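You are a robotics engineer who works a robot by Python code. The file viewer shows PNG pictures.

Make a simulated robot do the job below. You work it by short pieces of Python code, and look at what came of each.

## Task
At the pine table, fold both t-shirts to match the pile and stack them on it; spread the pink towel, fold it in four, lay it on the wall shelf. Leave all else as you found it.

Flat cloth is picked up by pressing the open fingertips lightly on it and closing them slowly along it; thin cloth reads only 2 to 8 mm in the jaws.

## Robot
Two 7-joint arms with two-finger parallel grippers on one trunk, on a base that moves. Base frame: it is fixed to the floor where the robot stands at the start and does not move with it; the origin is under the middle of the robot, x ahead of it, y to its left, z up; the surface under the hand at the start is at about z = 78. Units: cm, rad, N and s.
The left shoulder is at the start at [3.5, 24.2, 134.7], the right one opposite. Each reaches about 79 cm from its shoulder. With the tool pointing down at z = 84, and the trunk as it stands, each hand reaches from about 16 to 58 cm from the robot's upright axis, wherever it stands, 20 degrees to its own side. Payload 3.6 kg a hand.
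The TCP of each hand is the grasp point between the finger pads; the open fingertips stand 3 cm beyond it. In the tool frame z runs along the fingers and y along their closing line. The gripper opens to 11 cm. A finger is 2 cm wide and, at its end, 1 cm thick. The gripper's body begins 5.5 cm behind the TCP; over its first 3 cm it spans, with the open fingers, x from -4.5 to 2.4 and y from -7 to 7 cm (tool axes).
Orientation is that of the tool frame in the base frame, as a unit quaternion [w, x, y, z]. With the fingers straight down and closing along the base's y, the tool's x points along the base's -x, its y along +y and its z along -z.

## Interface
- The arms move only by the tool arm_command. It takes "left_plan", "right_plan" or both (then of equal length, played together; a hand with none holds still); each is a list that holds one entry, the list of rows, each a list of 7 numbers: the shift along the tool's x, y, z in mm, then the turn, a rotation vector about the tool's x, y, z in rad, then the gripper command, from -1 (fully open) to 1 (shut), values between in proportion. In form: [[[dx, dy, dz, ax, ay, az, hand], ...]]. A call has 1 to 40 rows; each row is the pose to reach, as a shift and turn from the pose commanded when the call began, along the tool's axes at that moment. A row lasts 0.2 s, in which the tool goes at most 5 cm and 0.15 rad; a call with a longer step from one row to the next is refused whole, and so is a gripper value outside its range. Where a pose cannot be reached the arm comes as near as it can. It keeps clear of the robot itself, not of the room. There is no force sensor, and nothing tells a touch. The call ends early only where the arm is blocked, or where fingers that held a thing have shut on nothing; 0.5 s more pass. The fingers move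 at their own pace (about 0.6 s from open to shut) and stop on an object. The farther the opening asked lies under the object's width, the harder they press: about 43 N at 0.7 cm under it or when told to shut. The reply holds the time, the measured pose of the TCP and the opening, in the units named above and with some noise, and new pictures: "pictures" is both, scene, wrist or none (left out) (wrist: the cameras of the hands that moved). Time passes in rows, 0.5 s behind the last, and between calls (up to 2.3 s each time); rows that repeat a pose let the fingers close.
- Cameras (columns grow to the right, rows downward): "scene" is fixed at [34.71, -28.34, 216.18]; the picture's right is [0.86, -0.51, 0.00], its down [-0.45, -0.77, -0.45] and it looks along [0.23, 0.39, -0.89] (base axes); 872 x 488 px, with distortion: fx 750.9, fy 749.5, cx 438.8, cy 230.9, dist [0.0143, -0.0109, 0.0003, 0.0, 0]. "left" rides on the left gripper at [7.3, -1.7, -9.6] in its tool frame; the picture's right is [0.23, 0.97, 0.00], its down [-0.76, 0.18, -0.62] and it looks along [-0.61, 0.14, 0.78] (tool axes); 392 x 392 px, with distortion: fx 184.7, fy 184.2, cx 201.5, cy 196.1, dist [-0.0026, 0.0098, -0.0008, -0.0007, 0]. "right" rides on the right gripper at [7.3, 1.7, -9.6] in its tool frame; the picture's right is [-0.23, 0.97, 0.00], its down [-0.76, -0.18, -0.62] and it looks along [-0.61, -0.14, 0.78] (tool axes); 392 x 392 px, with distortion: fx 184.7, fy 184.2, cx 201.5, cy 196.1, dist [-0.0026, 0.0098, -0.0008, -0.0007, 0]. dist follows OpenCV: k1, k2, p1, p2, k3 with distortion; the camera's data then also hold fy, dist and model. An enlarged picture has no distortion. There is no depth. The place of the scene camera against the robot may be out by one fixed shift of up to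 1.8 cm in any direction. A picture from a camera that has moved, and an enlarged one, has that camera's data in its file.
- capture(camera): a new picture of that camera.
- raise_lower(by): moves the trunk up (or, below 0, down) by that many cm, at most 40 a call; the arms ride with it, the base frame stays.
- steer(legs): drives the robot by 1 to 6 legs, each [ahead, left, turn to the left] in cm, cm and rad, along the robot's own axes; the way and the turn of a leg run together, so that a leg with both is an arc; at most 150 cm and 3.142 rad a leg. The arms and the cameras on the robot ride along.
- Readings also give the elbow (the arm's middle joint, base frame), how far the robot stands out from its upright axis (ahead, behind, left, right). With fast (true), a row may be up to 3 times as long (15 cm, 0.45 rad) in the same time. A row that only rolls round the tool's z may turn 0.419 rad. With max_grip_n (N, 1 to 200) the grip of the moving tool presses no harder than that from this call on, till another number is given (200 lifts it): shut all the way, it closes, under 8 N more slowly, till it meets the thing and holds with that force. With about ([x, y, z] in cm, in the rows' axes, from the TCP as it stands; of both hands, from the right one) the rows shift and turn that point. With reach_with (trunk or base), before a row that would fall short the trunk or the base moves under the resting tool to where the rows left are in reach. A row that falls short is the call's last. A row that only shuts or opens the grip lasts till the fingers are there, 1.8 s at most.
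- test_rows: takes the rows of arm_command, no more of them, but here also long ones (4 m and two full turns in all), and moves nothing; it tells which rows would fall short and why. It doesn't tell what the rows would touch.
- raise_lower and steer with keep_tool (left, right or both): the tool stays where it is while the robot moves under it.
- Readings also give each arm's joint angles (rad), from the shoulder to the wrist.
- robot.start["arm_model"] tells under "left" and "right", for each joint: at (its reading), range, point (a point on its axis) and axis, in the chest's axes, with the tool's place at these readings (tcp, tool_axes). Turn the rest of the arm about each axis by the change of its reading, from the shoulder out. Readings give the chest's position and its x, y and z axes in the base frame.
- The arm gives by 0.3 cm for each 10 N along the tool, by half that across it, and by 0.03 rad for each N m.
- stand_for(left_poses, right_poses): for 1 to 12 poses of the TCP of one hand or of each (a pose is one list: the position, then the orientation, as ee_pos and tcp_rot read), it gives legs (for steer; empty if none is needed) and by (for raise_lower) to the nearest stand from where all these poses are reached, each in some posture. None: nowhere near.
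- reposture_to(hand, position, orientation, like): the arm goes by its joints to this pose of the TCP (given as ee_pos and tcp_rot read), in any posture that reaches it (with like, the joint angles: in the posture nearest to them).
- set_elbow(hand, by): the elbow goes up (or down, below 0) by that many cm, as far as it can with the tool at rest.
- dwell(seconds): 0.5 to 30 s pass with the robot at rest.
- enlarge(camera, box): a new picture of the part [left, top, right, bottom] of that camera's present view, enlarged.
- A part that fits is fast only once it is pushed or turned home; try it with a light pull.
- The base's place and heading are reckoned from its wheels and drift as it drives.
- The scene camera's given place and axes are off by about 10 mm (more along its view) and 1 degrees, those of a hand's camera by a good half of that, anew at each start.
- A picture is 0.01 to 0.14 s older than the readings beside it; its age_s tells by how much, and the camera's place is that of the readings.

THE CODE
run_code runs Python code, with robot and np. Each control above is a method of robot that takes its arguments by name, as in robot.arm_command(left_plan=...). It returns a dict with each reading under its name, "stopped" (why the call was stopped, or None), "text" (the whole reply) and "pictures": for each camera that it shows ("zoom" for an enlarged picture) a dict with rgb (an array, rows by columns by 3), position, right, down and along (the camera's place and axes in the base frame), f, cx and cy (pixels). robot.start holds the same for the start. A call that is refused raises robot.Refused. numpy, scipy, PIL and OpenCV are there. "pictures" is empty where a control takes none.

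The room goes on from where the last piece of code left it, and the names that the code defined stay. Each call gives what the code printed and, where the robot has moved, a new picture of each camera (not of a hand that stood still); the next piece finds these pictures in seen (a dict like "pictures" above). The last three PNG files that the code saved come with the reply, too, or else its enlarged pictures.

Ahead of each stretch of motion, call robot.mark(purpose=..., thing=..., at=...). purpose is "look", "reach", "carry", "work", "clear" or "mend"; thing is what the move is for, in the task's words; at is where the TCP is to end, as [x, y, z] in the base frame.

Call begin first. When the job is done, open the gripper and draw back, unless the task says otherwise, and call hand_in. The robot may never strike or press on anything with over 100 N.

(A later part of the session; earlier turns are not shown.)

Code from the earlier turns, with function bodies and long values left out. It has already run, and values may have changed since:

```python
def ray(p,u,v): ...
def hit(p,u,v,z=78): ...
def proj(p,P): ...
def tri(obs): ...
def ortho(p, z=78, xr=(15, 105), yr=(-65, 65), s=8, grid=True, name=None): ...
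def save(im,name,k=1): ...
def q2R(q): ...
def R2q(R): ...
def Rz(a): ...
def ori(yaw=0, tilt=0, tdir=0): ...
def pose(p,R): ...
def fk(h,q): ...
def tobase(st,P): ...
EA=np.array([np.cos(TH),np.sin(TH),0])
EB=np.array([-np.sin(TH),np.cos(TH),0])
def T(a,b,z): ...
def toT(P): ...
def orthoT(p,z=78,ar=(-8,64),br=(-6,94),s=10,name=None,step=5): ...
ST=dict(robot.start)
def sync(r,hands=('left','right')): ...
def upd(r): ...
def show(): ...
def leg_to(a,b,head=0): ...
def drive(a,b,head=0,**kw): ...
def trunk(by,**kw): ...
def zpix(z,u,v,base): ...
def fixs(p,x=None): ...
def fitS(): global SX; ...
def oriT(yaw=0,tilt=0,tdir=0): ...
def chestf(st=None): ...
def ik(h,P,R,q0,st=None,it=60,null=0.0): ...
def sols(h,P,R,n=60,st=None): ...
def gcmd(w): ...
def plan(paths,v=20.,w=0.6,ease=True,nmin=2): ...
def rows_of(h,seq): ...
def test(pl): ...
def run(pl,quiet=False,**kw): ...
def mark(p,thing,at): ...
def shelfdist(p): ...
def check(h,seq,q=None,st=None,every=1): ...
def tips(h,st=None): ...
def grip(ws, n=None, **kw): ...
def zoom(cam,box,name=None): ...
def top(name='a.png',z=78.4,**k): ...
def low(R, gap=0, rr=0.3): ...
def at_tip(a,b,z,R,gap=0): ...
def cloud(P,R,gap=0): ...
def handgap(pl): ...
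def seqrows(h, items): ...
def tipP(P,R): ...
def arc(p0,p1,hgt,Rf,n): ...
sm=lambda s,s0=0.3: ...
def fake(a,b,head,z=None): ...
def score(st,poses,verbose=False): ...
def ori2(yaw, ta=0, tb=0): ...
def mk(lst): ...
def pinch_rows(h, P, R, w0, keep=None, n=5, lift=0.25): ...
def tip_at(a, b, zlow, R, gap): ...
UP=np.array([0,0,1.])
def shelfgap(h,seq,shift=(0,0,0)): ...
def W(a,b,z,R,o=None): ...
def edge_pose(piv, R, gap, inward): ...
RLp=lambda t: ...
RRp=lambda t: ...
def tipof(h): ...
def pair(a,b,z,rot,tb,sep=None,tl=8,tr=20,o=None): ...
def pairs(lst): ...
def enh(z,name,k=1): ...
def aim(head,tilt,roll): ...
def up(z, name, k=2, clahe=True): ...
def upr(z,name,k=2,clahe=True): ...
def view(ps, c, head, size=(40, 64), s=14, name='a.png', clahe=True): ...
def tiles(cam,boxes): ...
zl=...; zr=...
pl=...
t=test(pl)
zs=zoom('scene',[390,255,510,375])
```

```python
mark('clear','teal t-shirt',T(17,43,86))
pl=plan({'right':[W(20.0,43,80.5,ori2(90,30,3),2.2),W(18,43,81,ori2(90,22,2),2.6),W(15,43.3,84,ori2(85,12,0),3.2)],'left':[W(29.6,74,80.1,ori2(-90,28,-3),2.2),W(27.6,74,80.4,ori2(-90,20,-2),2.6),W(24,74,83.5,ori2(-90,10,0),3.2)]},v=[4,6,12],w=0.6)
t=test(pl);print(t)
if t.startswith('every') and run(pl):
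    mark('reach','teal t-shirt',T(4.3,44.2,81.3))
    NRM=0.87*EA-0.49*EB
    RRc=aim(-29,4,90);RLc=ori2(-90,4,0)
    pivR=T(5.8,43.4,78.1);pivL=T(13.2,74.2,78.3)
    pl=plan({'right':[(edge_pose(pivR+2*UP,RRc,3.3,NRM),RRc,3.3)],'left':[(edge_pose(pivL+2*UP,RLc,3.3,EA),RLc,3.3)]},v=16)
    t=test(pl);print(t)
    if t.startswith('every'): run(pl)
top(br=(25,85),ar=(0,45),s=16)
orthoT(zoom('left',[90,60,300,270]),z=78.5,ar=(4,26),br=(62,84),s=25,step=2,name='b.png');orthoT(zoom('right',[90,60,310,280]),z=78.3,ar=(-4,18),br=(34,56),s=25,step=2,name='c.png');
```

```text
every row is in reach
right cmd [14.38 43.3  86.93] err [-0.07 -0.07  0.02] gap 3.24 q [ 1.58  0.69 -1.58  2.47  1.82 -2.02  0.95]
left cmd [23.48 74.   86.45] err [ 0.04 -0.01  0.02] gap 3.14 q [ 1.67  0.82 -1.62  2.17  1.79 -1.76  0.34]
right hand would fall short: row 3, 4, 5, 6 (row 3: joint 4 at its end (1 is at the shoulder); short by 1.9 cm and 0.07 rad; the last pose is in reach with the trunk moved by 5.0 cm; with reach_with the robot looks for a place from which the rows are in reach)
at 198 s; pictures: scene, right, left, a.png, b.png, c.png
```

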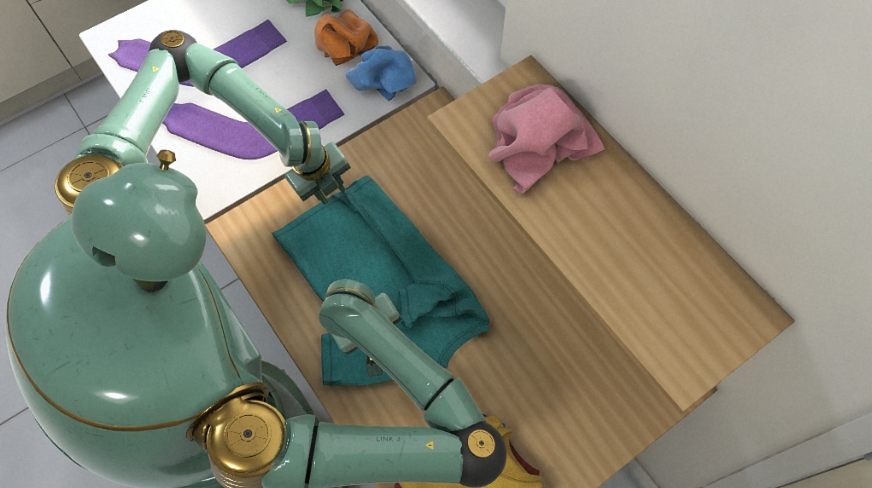

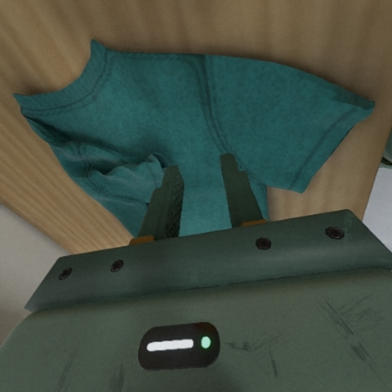

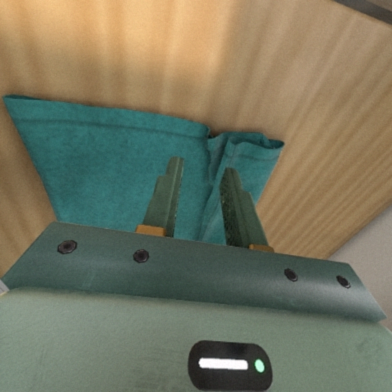

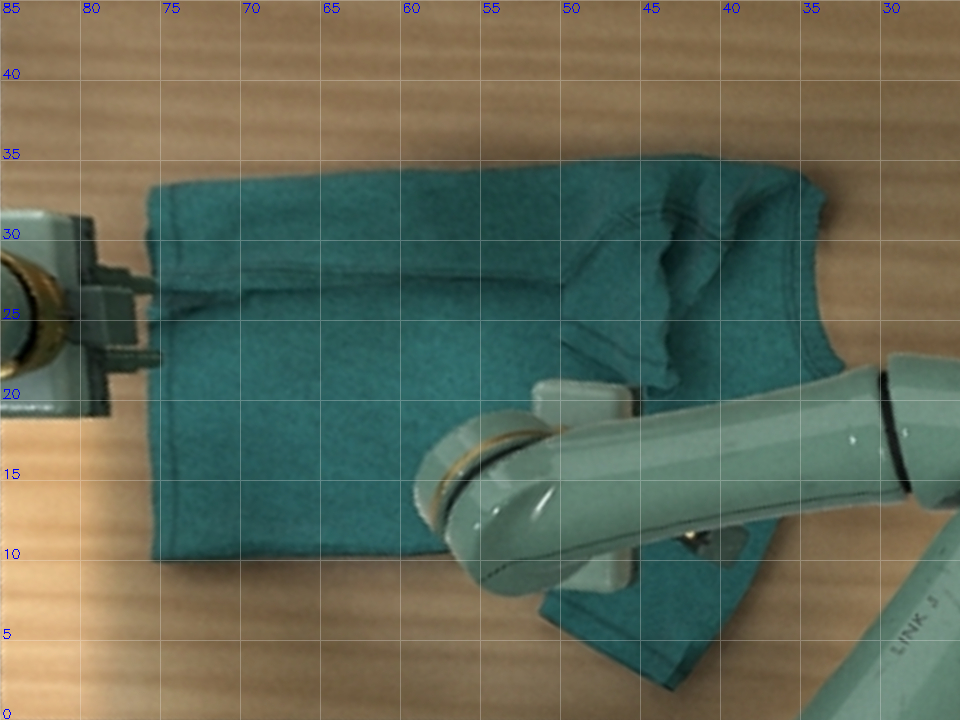

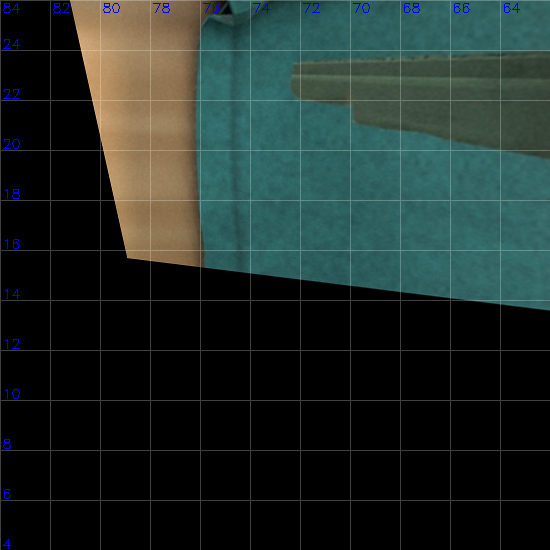

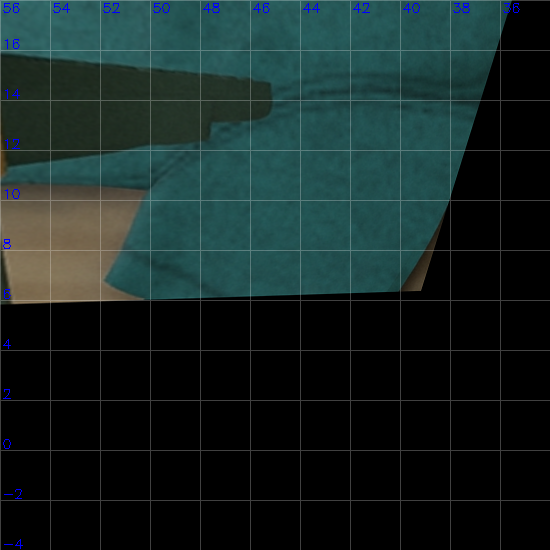

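```python
trunk(7,keep_tool='both');show()
pl=plan({'right':[(edge_pose(pivR+2*UP,RRc,3.3,NRM),RRc,3.3)],'left':[(edge_pose(pivL+2*UP,RLc,3.3,EA),RLc,3.3)]},v=16)
t=test(pl);print(t)
if t.startswith('every'):
    run(pl)
    orthoT(zoom('left',[90,60,300,270]),z=78.5,ar=(4,26),br=(62,84),s=25,step=2,name='b.png');orthoT(zoom('right',[90,60,310,280]),z=78.3,ar=(-4,18),br=(34,56),s=25,step=2,name='c.png');
    print(toT(tips('left')),toT(tips('right')))
```

```text
left T [23.47 74.04 86.42] gap 3.14 q [ 1.46  0.77 -1.67  2.    1.58 -1.61  0.21] elbT [  8.99 100.11 111.  ]
right T [14.32 43.25 86.9 ] gap 3.24 q [ 1.31  0.7  -1.62  2.3   1.53 -1.9   0.75] elbT [  9.05  14.37 107.3 ]
base T [-21.96  56.22] head -0.2 chest [-16.46  56.27 118.01] bow 8.9 t 200.2 stopped None
every row is in reach
right cmd [ 4.18 44.3  82.98] err [-0.    0.06  0.05] gap 3.24 q [ 1.21  0.61 -1.78  2.42  1.52 -1.98  1.44]
left cmd [11.34 74.2  83.18] err [-0.02 -0.07  0.01] gap 3.14 q [ 1.35  0.85 -1.78  2.31  1.47 -1.65  0.47]
[[ 9.97 75.12 80.08]
 [ 9.98 73.12 80.09]
 [13.1  75.12 80.31]
 [13.11 73.12 80.32]] [[ 5.27 42.6  80.14]
 [ 6.25 44.35 80.14]
 [ 2.45 44.17 79.93]
 [ 3.42 45.92 79.93]]
at 202 s; pictures: scene, right, left, b.png, c.png
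```

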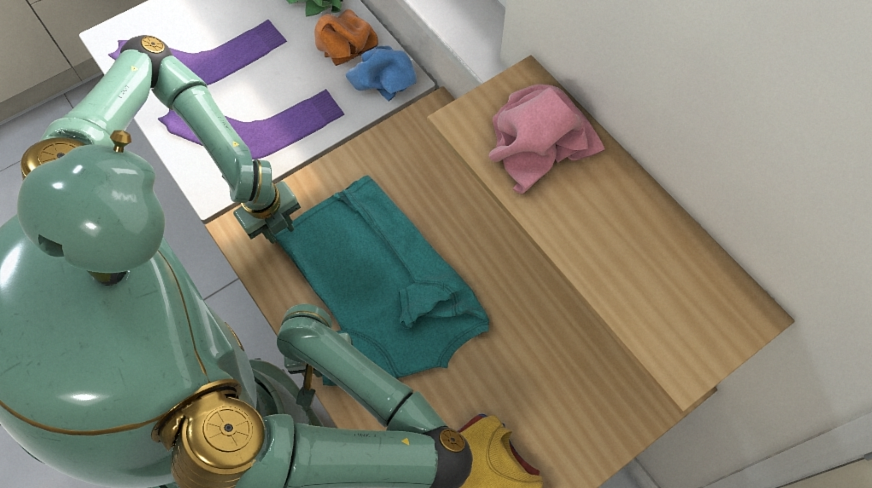

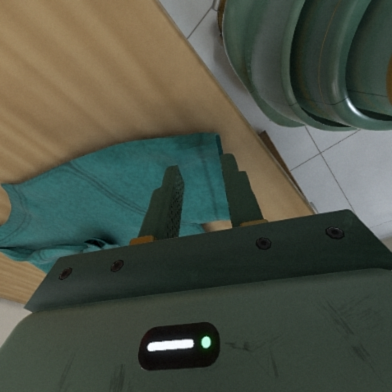

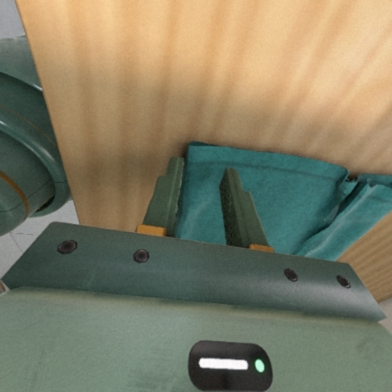

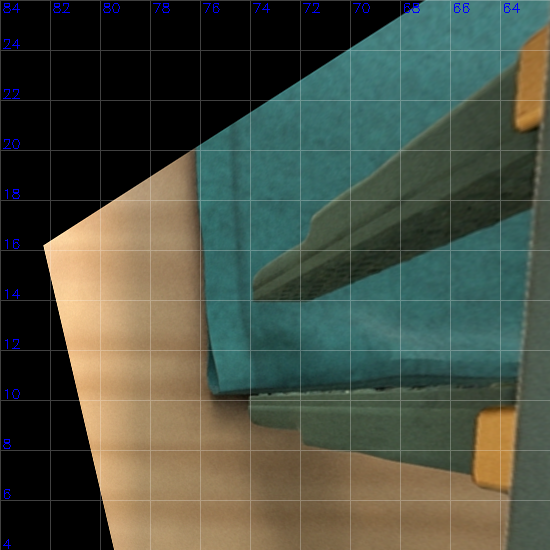

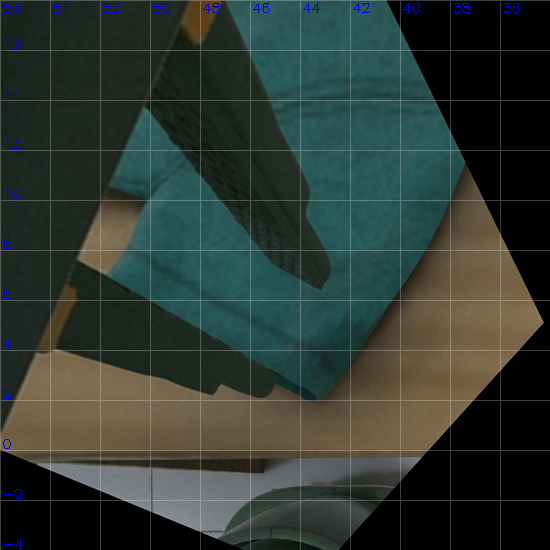

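```python
RRf=lambda t:aim(-29,t,90);RLf=lambda t:ori2(-90,t,0)
pivR=T(5.8,43.6,78.08);pivL=T(13.35,74.3,78.28)
if run(plan({'right':[(edge_pose(pivR,RRf(4),3.3,NRM),RRf(4),3.3)],'left':[(edge_pose(pivL,RLf(4),3.3,EA),RLf(4),3.3)]},v=4)):
    mark('work','teal t-shirt',T(5.3,43.8,81.3))
    pl={}
    for h,pv,Rf,nn in(('left',pivL,RLf,EA),('right',pivR,RRf,NRM)):
        it=[(edge_pose(pv,Rf(t_),o,nn),Rf(t_),o) for o,t_ in zip(np.linspace(3.3,0.8,6)[1:],np.linspace(4,7,6)[1:])]
        it+=[(it[-1][0],it[-1][1],0),(it[-1][0]+0.3*UP,it[-1][1],0)]
        pl[h]=seqrows(h,it)
    run(pl)
upr(zoom('left',[150,110,270,230]),'a.png',1.5);upr(zoom('right',[140,110,260,230]),'b.png',1.5)
```

```text
right cmd [ 4.18 44.5  80.96] err [-0.06  0.02  0.19] gap 3.22 q [ 1.16  0.6  -1.79  2.37  1.45 -1.95  1.4 ]
left cmd [11.49 74.3  81.16] err [ 0.03 -0.05  0.18] gap 3.14 q [ 1.3   0.85 -1.79  2.27  1.41 -1.62  0.44]
left cmd [12.59 74.3  81.51] err [ 0.04 -0.07  0.04] gap 0.38 q [ 1.3   0.85 -1.78  2.26  1.36 -1.61  0.44]
right cmd [ 5.13 43.97 81.31] err [0.   0.01 0.09] gap 0.24 q [ 1.18  0.6  -1.81  2.37  1.44 -1.99  1.43]
at 206 s; pictures: scene, right, left, a.png, b.png
```

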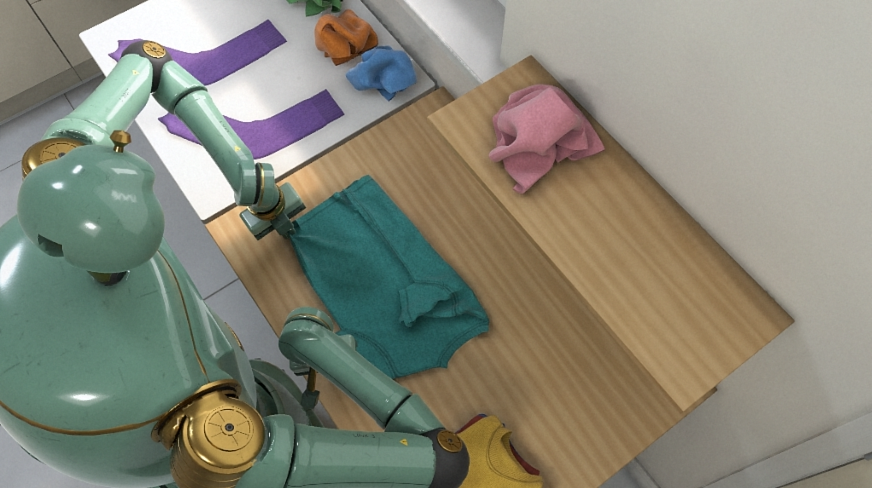

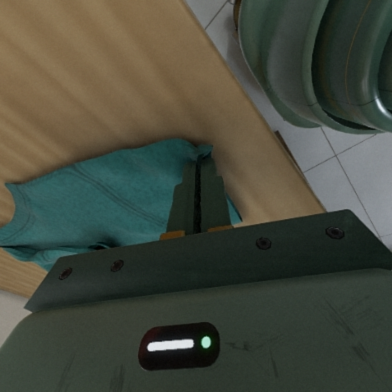

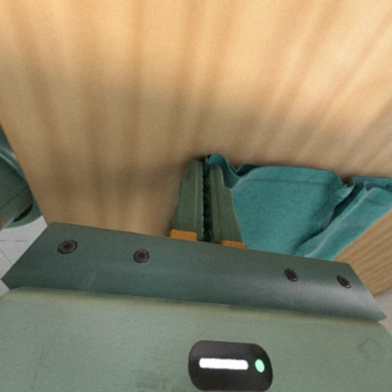

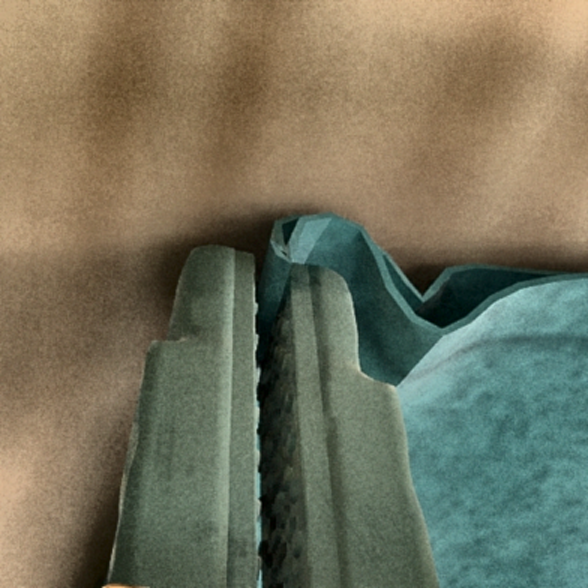

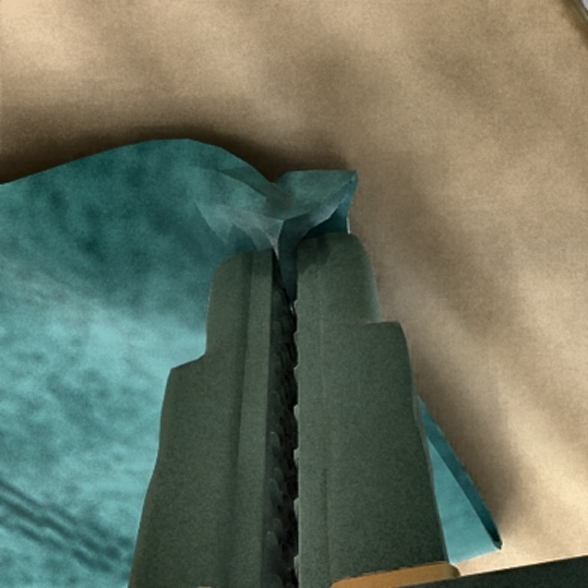

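```python
mark('work','teal t-shirt',T(30,43.8,83))
def RRfold(s):
    hd=-29+58*s;return aim(hd,7-30*sm(s),90)
pl=plan({'right':arc(tipof('right'),T(28.7,43.7,80.6),7,RRfold,8),'left':arc(tipof('left'),T(21.4,74.3,79.8),3.0,lambda s:ori2(-90,7-37*sm(s),0),8)},v=10)
t=test(pl);print(t,shelfgap('right',pl['right']))
if t.startswith('every') and shelfgap('right',pl['right'])>3:
    run(pl)
    top(br=(25,85),ar=(0,45),s=16);upr(zoom('left',[90,80,290,280]),'b.png',1.5);upr(zoom('right',[120,40,360,280]),'c.png',1.5)
```

```text
every row is in reach 2.0
at 206 s; pictures: scene
```

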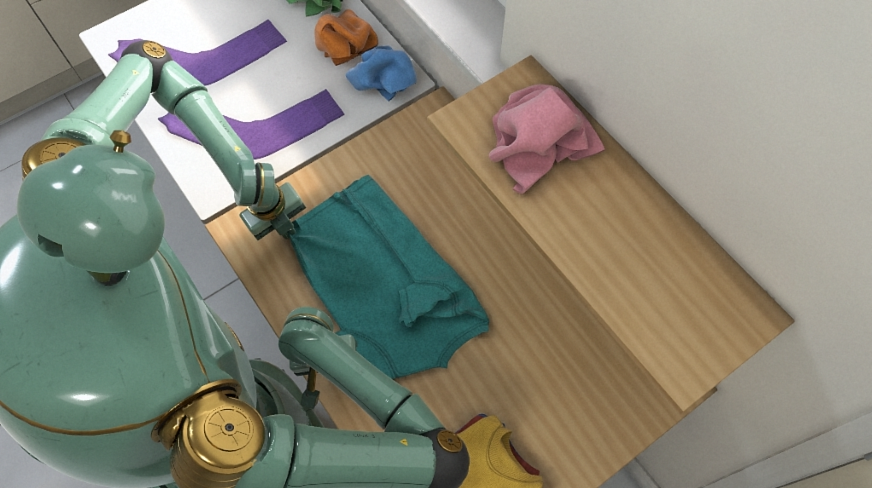

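```python
def RRfold(s):
    hd=-29+58*s;return aim(hd,7-14*sm(s,0.5),90)
pl=plan({'right':arc(tipof('right'),T(28.7,43.7,80.6),7,RRfold,8),'left':arc(tipof('left'),T(21.4,74.3,79.8),3.0,lambda s:ori2(-90,7-37*sm(s),0),8)},v=10)
t=test(pl);print(t,shelfgap('right',pl['right']))
if t.startswith('every') and shelfgap('right',pl['right'])>3:
    run(pl)
    top(br=(25,85),ar=(0,45),s=16);upr(zoom('left',[90,80,290,280]),'b.png',1.5);upr(zoom('right',[120,40,360,280]),'c.png',1.5)
```

```text
every row is in reach 3.7
right cmd [29.02 43.88 83.58] err [-0.01 -0.02  0.03] gap 0.22 q [ 1.31  0.4  -1.44  1.4   1.89 -1.93 -0.47]
left cmd [22.9 74.3 82.4] err [ 0.01 -0.02 -0.01] gap 0.36 q [ 1.43  0.51 -1.72  1.32  2.4  -1.92 -0.15]
at 210 s; pictures: scene, right, left, a.png, b.png, c.png
```

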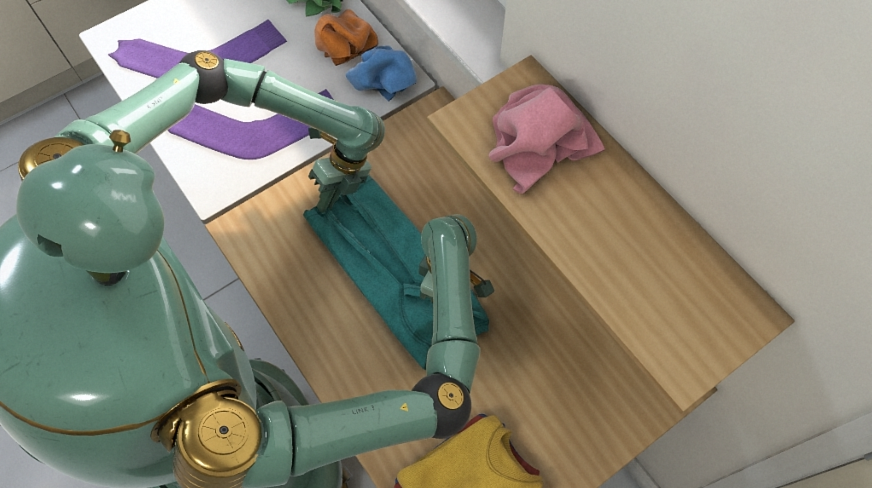

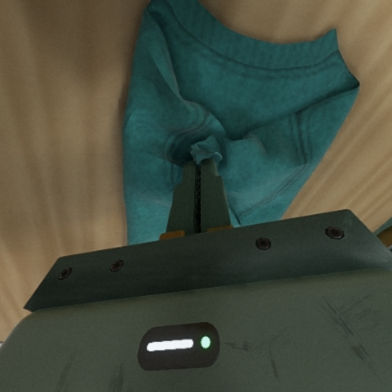

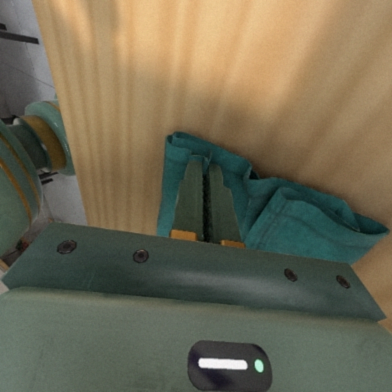

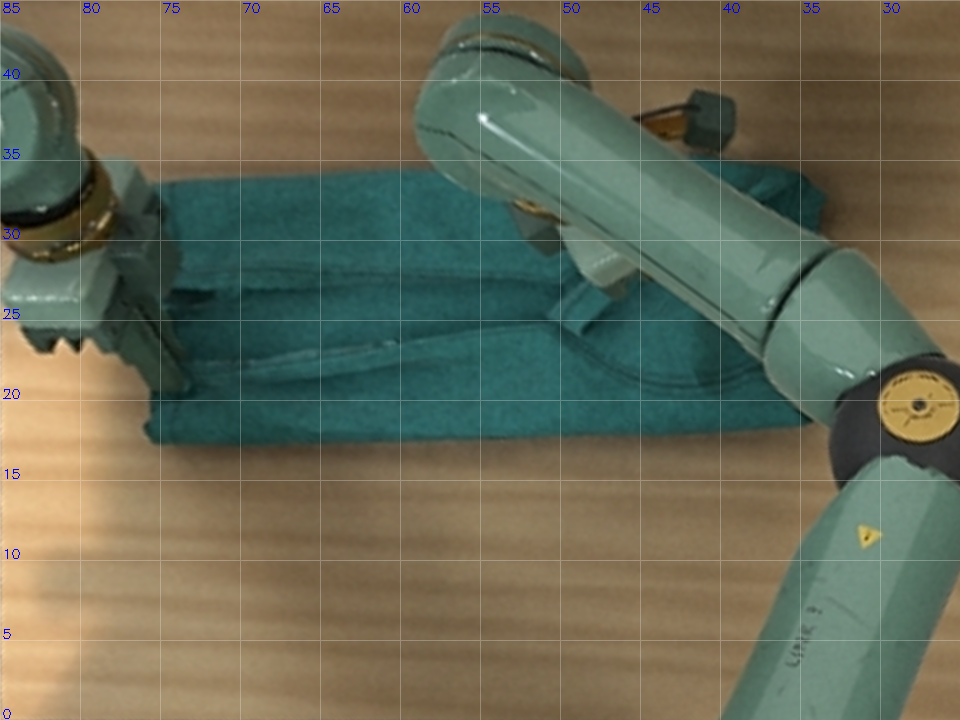

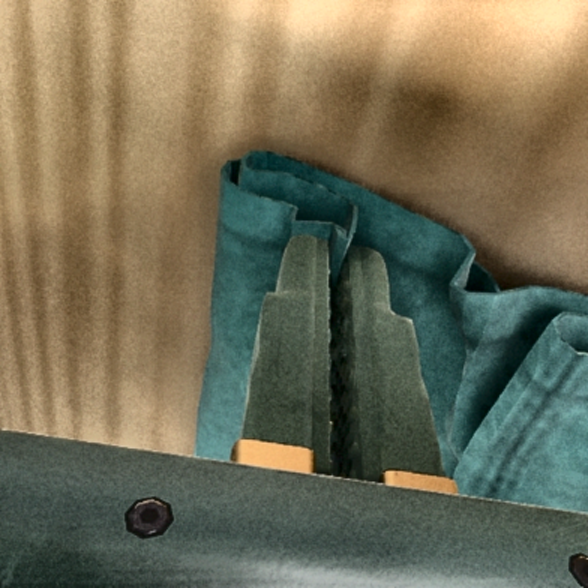

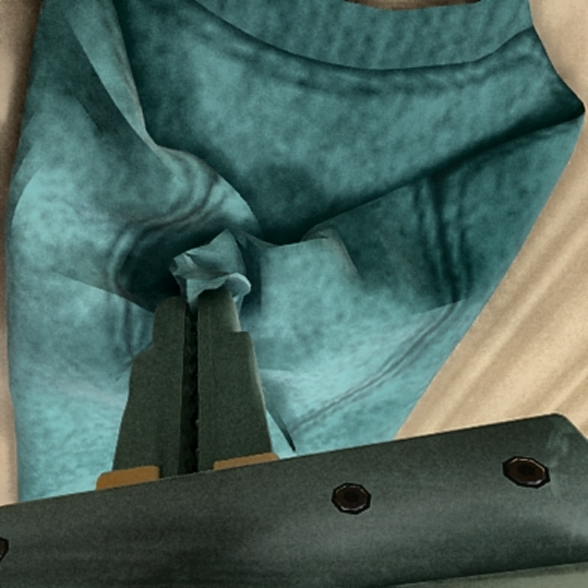

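```python
mark('clear','teal t-shirt',T(31,43,87))
pl=plan({'right':[W(29.8,43.9,80.7,aim(25,-4,90),0),W(31.8,44.3,80.7,aim(20,0,90),2.2),W(34,44.6,80.7,aim(15,5,90),2.4),W(33,44,84.5,aim(10,18,90),3)],
 'left':[W(22.0,74.3,79.7,ori2(-90,-28,0),0),W(24,74.3,79.8,ori2(-90,-20,0),2.0),W(26,74.3,79.9,ori2(-90,-14,0),2.2),W(26.5,73.5,84.5,ori2(-90,-3,0),3)]},v=[3,4,5,9],w=0.6)
t=test(pl);print(t,shelfgap('right',pl['right']))
if t.startswith('every') and shelfgap('right',pl['right'])>3:
    run(pl)
    top(br=(25,85),ar=(0,45),s=16);upr(zoom('left',[60,40,330,310]),'b.png',1.5);upr(zoom('right',[120,20,380,280]),'c.png',1.5)
```

```text
every row is in reach 3.0
at 210 s; pictures: scene
```

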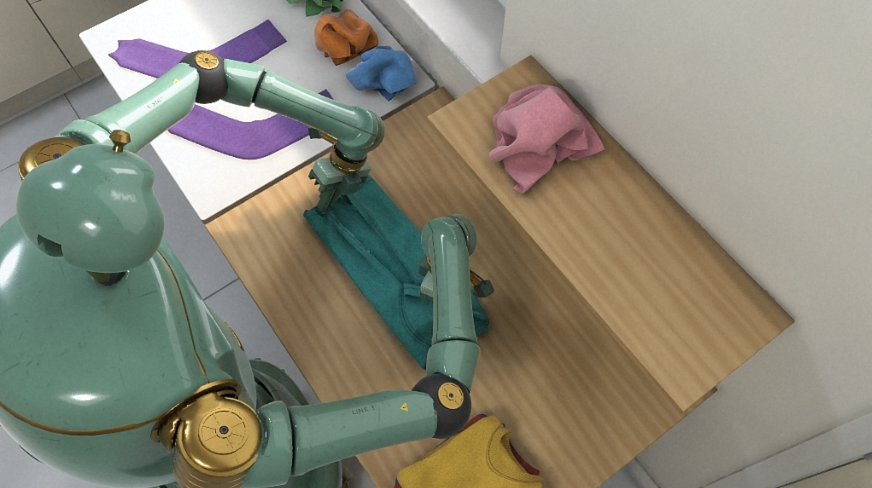

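```python
run(pl)
top(br=(25,85),ar=(0,45),s=16);upr(zoom('left',[60,40,330,310]),'b.png',1.5);upr(zoom('right',[120,20,380,280]),'c.png',1.5)
```

```text
right cmd [32.09 43.84 87.35] err [0.02 0.01 0.03] gap 3.12 q [ 1.26  0.55 -1.35  1.7   1.44 -1.69 -0.11]
left cmd [26.66 73.5  87.5 ] err [ 0.07 -0.03  0.01] gap 2.93 q [ 1.53  0.64 -1.67  1.68  1.95 -1.68 -0.01]
at 213 s; pictures: scene, right, left, a.png, b.png, c.png
```

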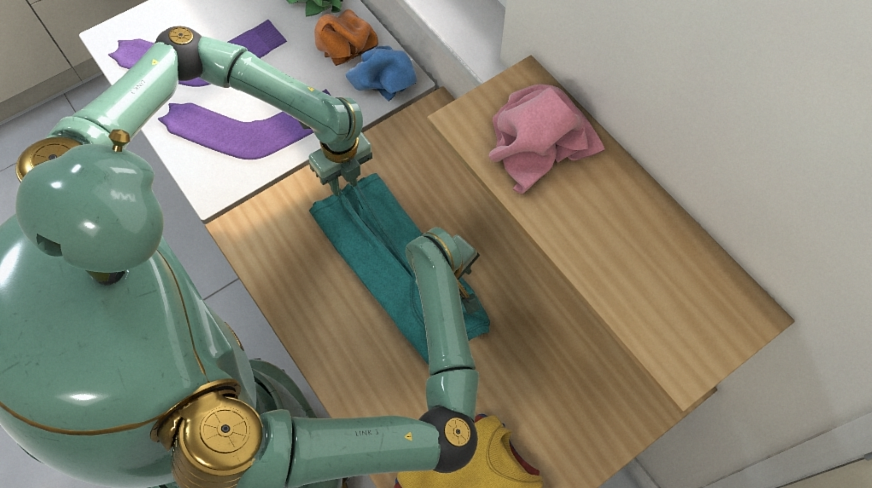

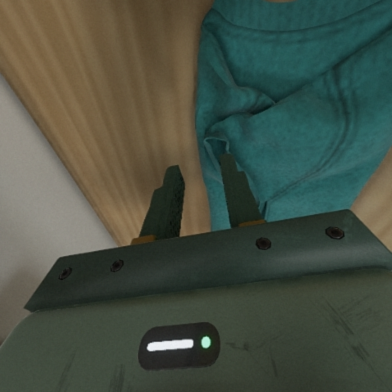

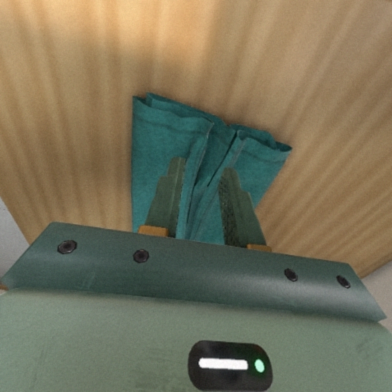

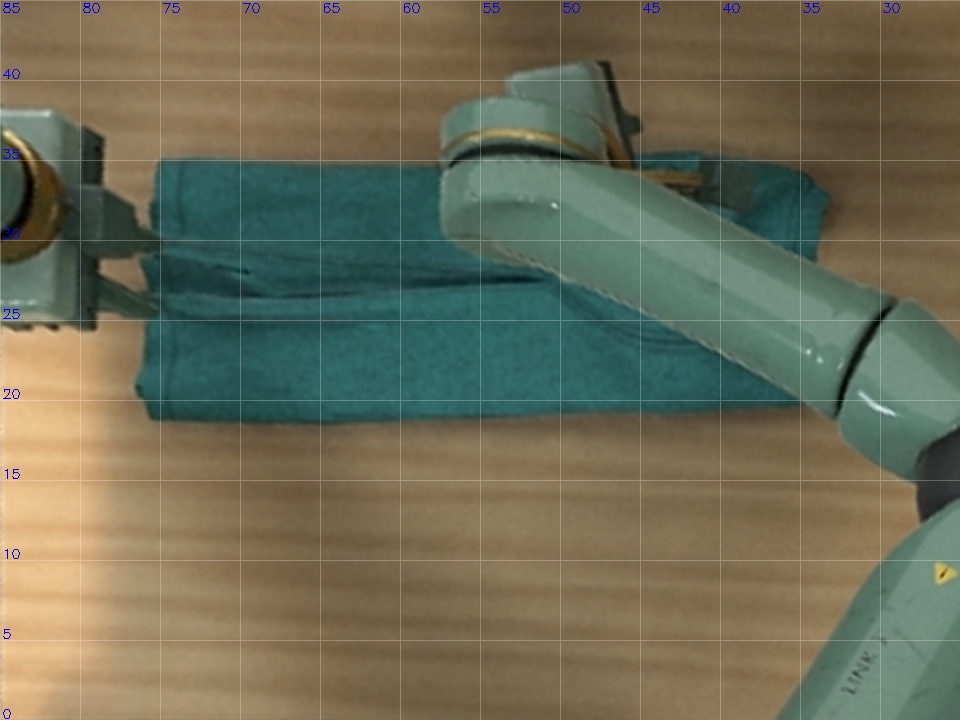

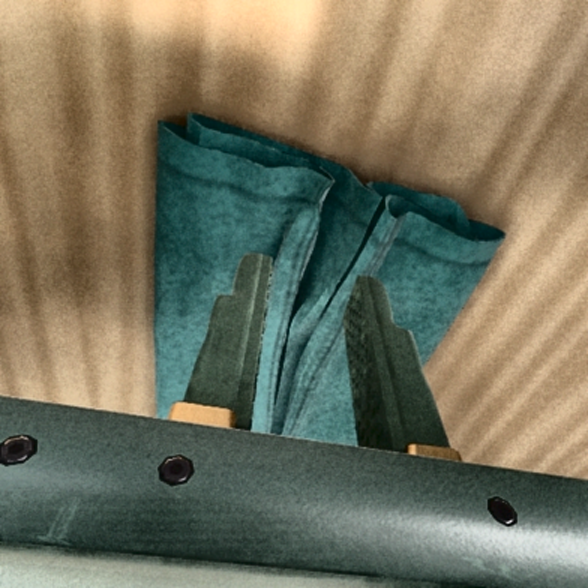

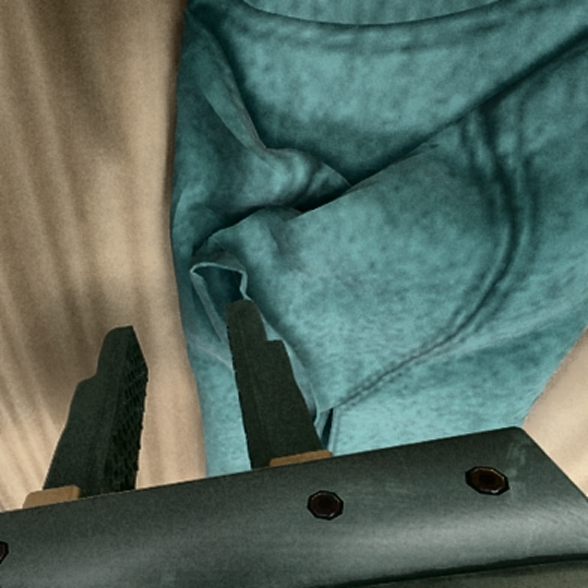

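```python
pA={'right':mk([(33.5,37,78.5,ori2(180,8,5.5)),(33.5,42.5,90.3,ori2(180,32,0))]),'left':mk([(21.8,37,78.5,ori2(0,20,5.5)),(21.5,42.5,90.3,ori2(0,40,0))])}
pB={'right':mk([(33.3,64,90.3,ori2(180,32,0)),(33.2,72,80.8,ori2(180,10,-15)),(33.2,77,80.5,ori2(180,10,0)),(33,71,79.5,ori2(180,8,-18))]),'left':mk([(21.3,64,90.3,ori2(0,40,0)),(21,72,80.8,ori2(0,22,-15)),(21,77,80.5,ori2(0,22,0)),(21,71,79.5,ori2(0,20,-18))])}
print(handgap(pA),handgap(pB))
print([(b_,round(float(score(fake(-22,b_,0),pA)),2)) for b_ in(44,46,48,50,52)])
print([(b_,round(float(score(fake(-22,b_,0),pB)),2)) for b_ in(66,68,70,72,74)])
```

```text
2.1 2.1
[(44, 0.35), (46, 0.29), (48, 0.22), (50, 0.15), (52, 0.07)]
[(66, -3.0), (68, 0.1), (70, 0.2), (72, 0.28), (74, 0.3)]
at 213 s; pictures: none, as the robot has not moved
```

```python
mark('reach','teal t-shirt',T(33,36.5,81.5))
drive(-22,48.5,0);show()
RRs=ori2(180,8,5.5);RLs=ori2(0,20,5.5)
if ST['stopped'] is None:
    pl=plan({'right':[W(31,36.3,84,ori2(140,16,4),4.2),(tipP(T(33.4,36.5,81.6),RRs),RRs,4.4)],'left':[W(23,52,84.5,ori2(-45,12,2),4),(tipP(T(21.8,36.5,81.6),RLs),RLs,4.4)]},v=20,w=0.7)
    t=test(pl);print(t,handgap(pl),shelfgap('right',pl['right']))
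    if t.startswith('every') and handgap(pl)>2 and shelfgap('right',pl['right'])>2.5:
        run(pl)
        orthoT(zoom('left',[60,40,340,320]),z=78.7,ar=(14,40),br=(26,50),s=25,step=2,name='b.png');orthoT(zoom('right',[60,40,340,320]),z=78.7,ar=(16,42),br=(26,50),s=25,step=2,name='c.png');
```

```text
left T [26.59 65.96 87.51] gap 2.93 q [ 1.53  0.64 -1.67  1.69  1.94 -1.68 -0.  ] elbT [ 11.35  89.24 112.59]
right T [32.16 36.36 87.38] gap 3.12 q [ 1.26  0.55 -1.35  1.7   1.44 -1.69 -0.11] elbT [ 11.06  10.79 106.  ]
base T [-22.23  48.42] head 0.3 chest [-16.51  48.58 118.25] bow 8.7 t 214.5 stopped None
every row is in reach 2.7 3.7
right cmd [32.98 36.22 84.56] err [-0.02 -0.05 -0.01] gap 4.2 q [ 1.27  0.5  -1.37  1.49  1.6  -1.62 -1.67]
left cmd [20.77 36.23 84.41] err [-0.05 -0.03  0.04] gap 4.34 q [ 1.52 -0.27 -1.89  1.35  1.6  -1.7   2.24]
at 218 s; pictures: scene, right, left, b.png, c.png
```

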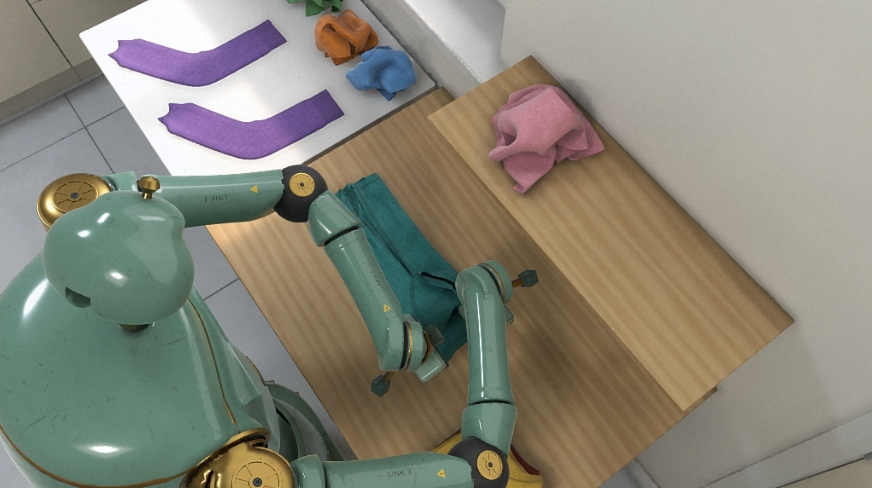

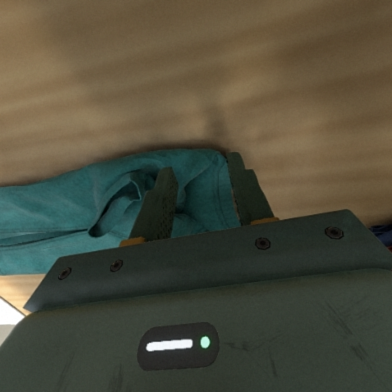

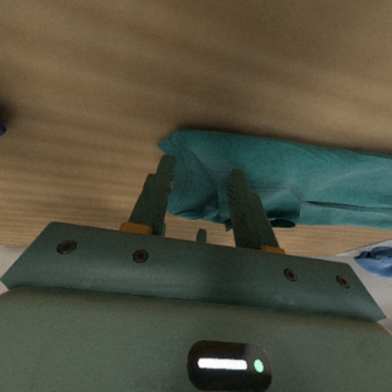

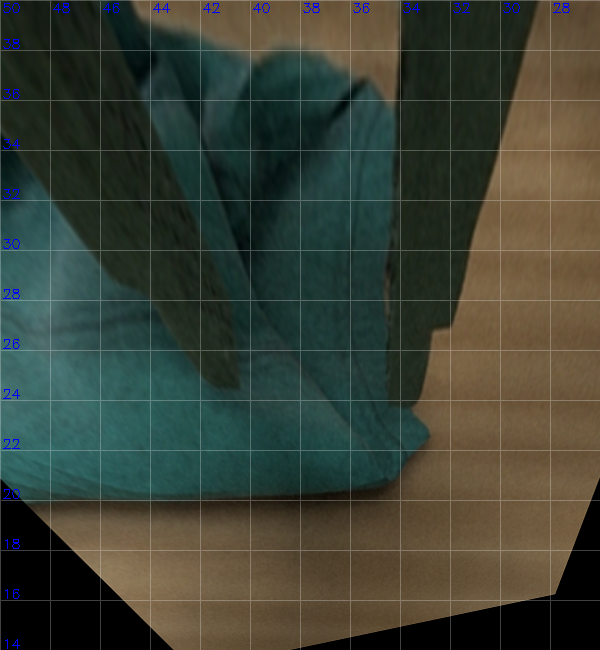

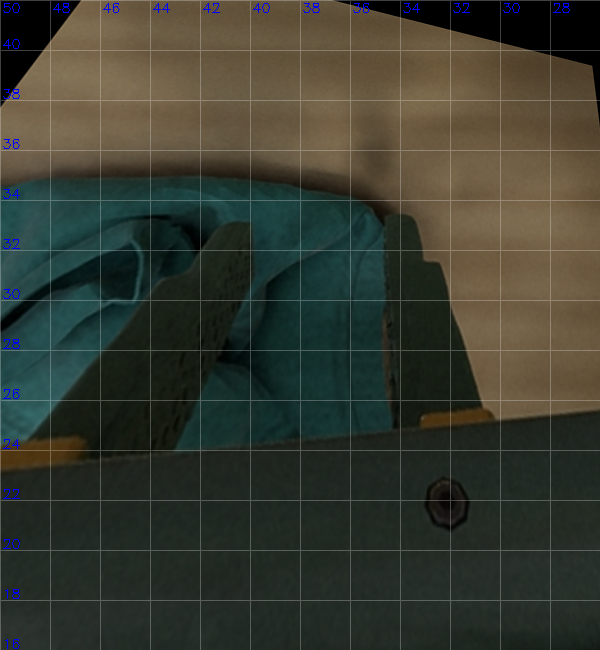

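```python
PL=tip_at(22.4,36.4,78.15,RLs,4.3);PR=tip_at(33.0,36.8,77.95,RRs,4.3)
if run(plan({'left':[(PL,RLs,4.3)],'right':[(PR,RRs,4.3)]},v=4)):
    mark('work','teal t-shirt',T(32.6,38,81.7))
    run({'left':pinch_rows('left',PL,RLs,4.3,EB,n=6),'right':pinch_rows('right',PR,RRs,4.3,EB,n=6)})
upr(zoom('left',[120,100,290,270]),'a.png',1.5);upr(zoom('right',[120,100,290,270]),'b.png',1.5)
```

```text
left cmd [21.37 36.13 81.49] err [-0.11 -0.02  0.24] gap 4.32 q [ 1.45 -0.28 -1.92  1.27  1.53 -1.64  2.19]
right cmd [32.58 36.52 81.28] err [ 0.03 -0.02  0.26] gap 4.2 q [ 1.22  0.47 -1.38  1.44  1.53 -1.56 -1.71]
left cmd [21.37 37.82 81.9 ] err [-0.   -0.08  0.07] gap 0.38 q [ 1.47 -0.22 -1.92  1.35  1.53 -1.65  2.21]
right cmd [32.58 38.21 81.69] err [-0.   -0.02  0.09] gap 0.36 q [ 1.23  0.43 -1.39  1.43  1.54 -1.58 -1.68]
at 222 s; pictures: scene, right, left, a.png, b.png
```

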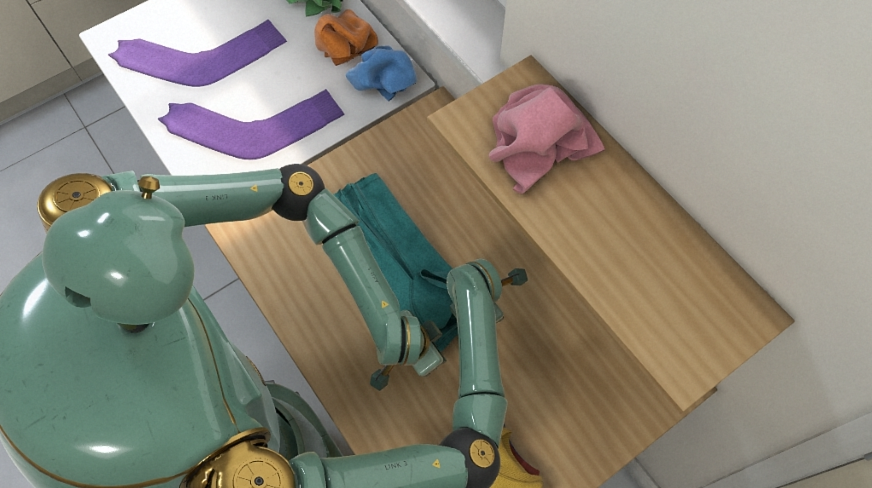

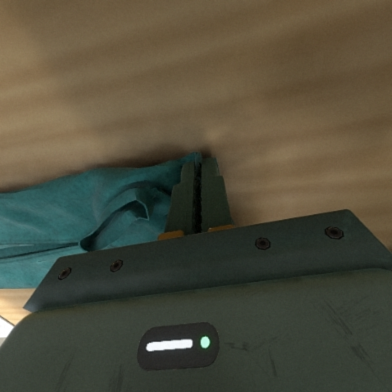

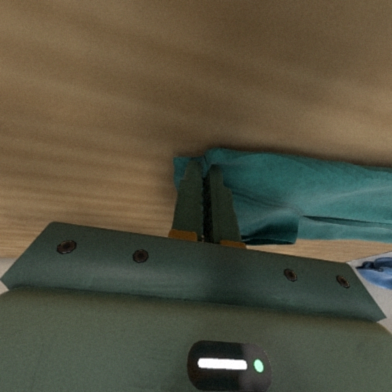

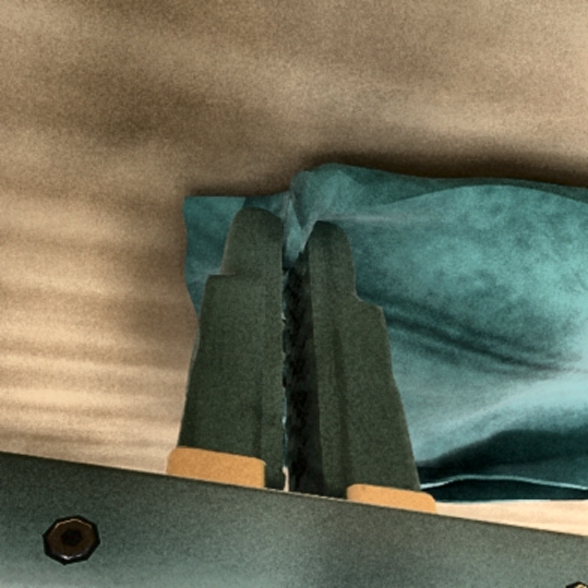

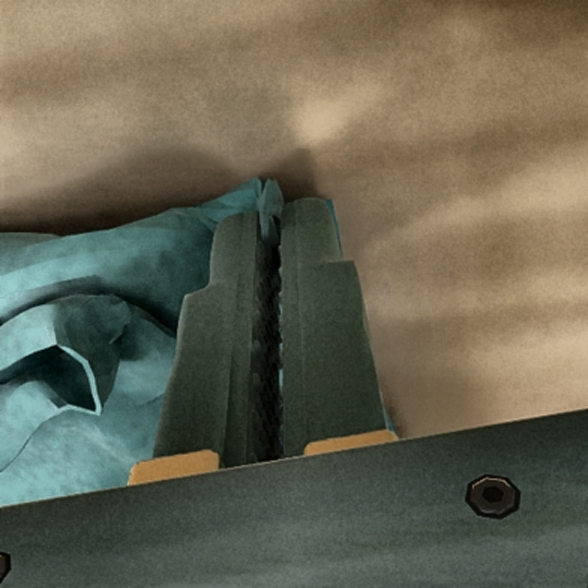

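```python
print(toT(tipof('left')),toT(tipof('right')))
mark('work','teal t-shirt',T(32,72.5,83.5))
pl=plan({'right':[W(33,40.2,83,ori2(180,15,5)),W(32.7,43.2,90.3,ori2(180,28,0))],'left':[W(22.3,40,83,ori2(0,28,5)),W(22,43.2,90.3,ori2(0,42,0))]},v=10,w=0.5)
t=test(pl);print(t,handgap(pl),shelfgap('right',pl['right']))
if t.startswith('every') and handgap(pl)>1.5 and shelfgap('right',pl['right'])>3 and run(pl):
    drive(-22.4,70.4,0.3);show()
    zr=zoom('right',[100,60,340,300]);upr(zr,'a.png',1.5);zl=zoom('left',[90,0,350,260]);upr(zl,'b.png',1.5)
```

```text
[22.4  38.09 79.09] [33.   38.49 78.74]
every row is in reach 2.4 5.2
right cmd [31.29 43.2  92.95] err [ 0.02 -0.03 -0.02] gap 0.34 q [ 1.41  0.39 -1.45  1.79  1.39 -1.85 -1.18]
left cmd [19.99 43.2  92.53] err [-0.   -0.02  0.  ] gap 0.38 q [ 1.76 -0.07 -1.97  1.95  1.42 -1.9   2.77]
left T [19.8  65.99 92.51] gap 0.38 q [ 1.76 -0.07 -1.97  1.95  1.42 -1.9   2.77] elbT [ 15.95  90.96 117.9 ]
right T [31.06 66.05 92.93] gap 0.34 q [ 1.41  0.39 -1.45  1.79  1.39 -1.85 -1.18] elbT [ 14.1   38.03 109.  ]
base T [-22.27  70.84] head 0.7 chest [-16.78  71.15 118.21] bow 8.7 t 226.3 stopped None
at 226 s; pictures: scene, right, left, a.png, b.png
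```

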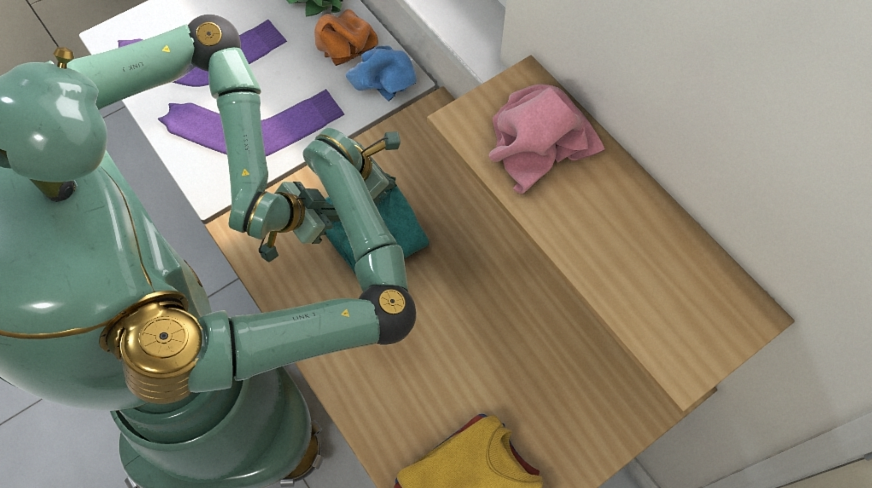

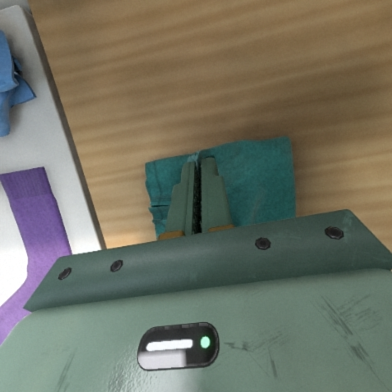

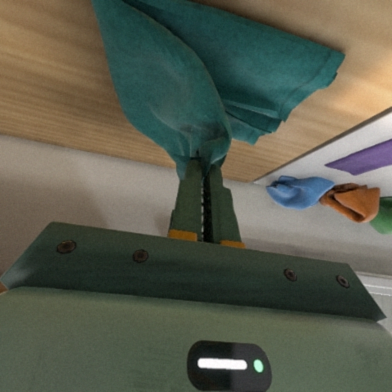

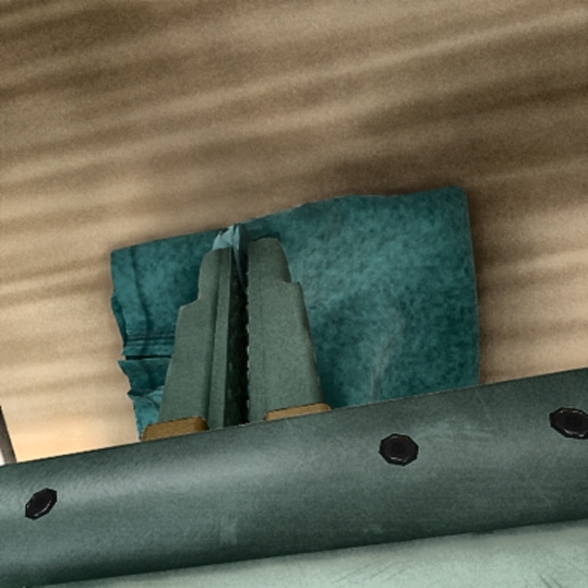

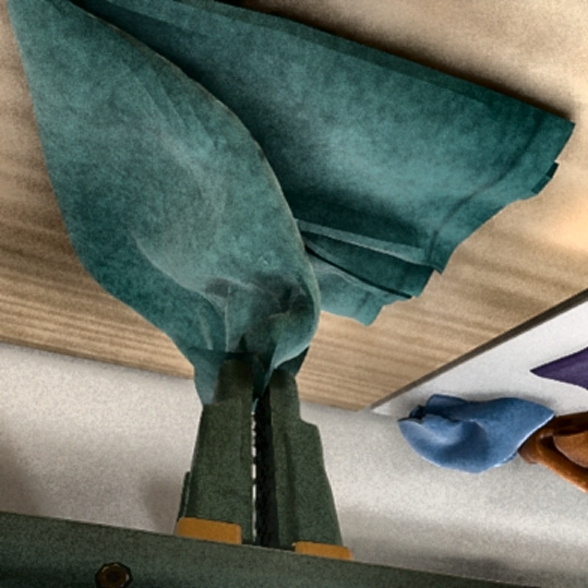

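```python
print('far hem',toT(hit(zr,112/1.5,252/1.5,78.8)),'far fold',toT(hit(zr,465/1.5,188/1.5,79.3)),'near hem',toT(hit(zl,573/1.5,124/1.5,78.7)))
pl=plan({'right':[W(32.3,69,85.3,ori2(180,18,-5)),W(32.2,72.5,80.8,ori2(180,10,-15))],'left':[W(21.6,69,85.3,ori2(0,32,-5)),W(21.5,72.5,80.8,ori2(0,24,-15))]},v=8,w=0.5)
t=test(pl);print(t,handgap(pl),shelfgap('right',pl['right']))
if t.startswith('every') and handgap(pl)>1.5:
    run(pl)
    zr=zoom('right',[110,50,370,310]);upr(zr,'a.png',1.5);zl=zoom('left',[10,20,290,300]);upr(zl,'b.png',1.5);top('c.png',br=(45,90),ar=(5,45),s=16)
```

```text
far hem [34.56 75.17 78.8 ] far fold [34.07 55.42 79.3 ] near hem [19.34 76.15 78.7 ]
every row is in reach 2.4 5.8
right cmd [31.68 73.26 83.65] err [-0.05 -0.13  0.02] gap 0.34 q [ 1.35 -0.1  -1.54  1.    1.59 -1.95 -1.38]
left cmd [20.28 73.21 83.45] err [ 0.02 -0.07  0.03] gap 0.36 q [ 1.51  0.38 -1.97  2.01  1.03 -1.3   2.34]
at 229 s; pictures: scene, right, left, a.png, b.png, c.png
```

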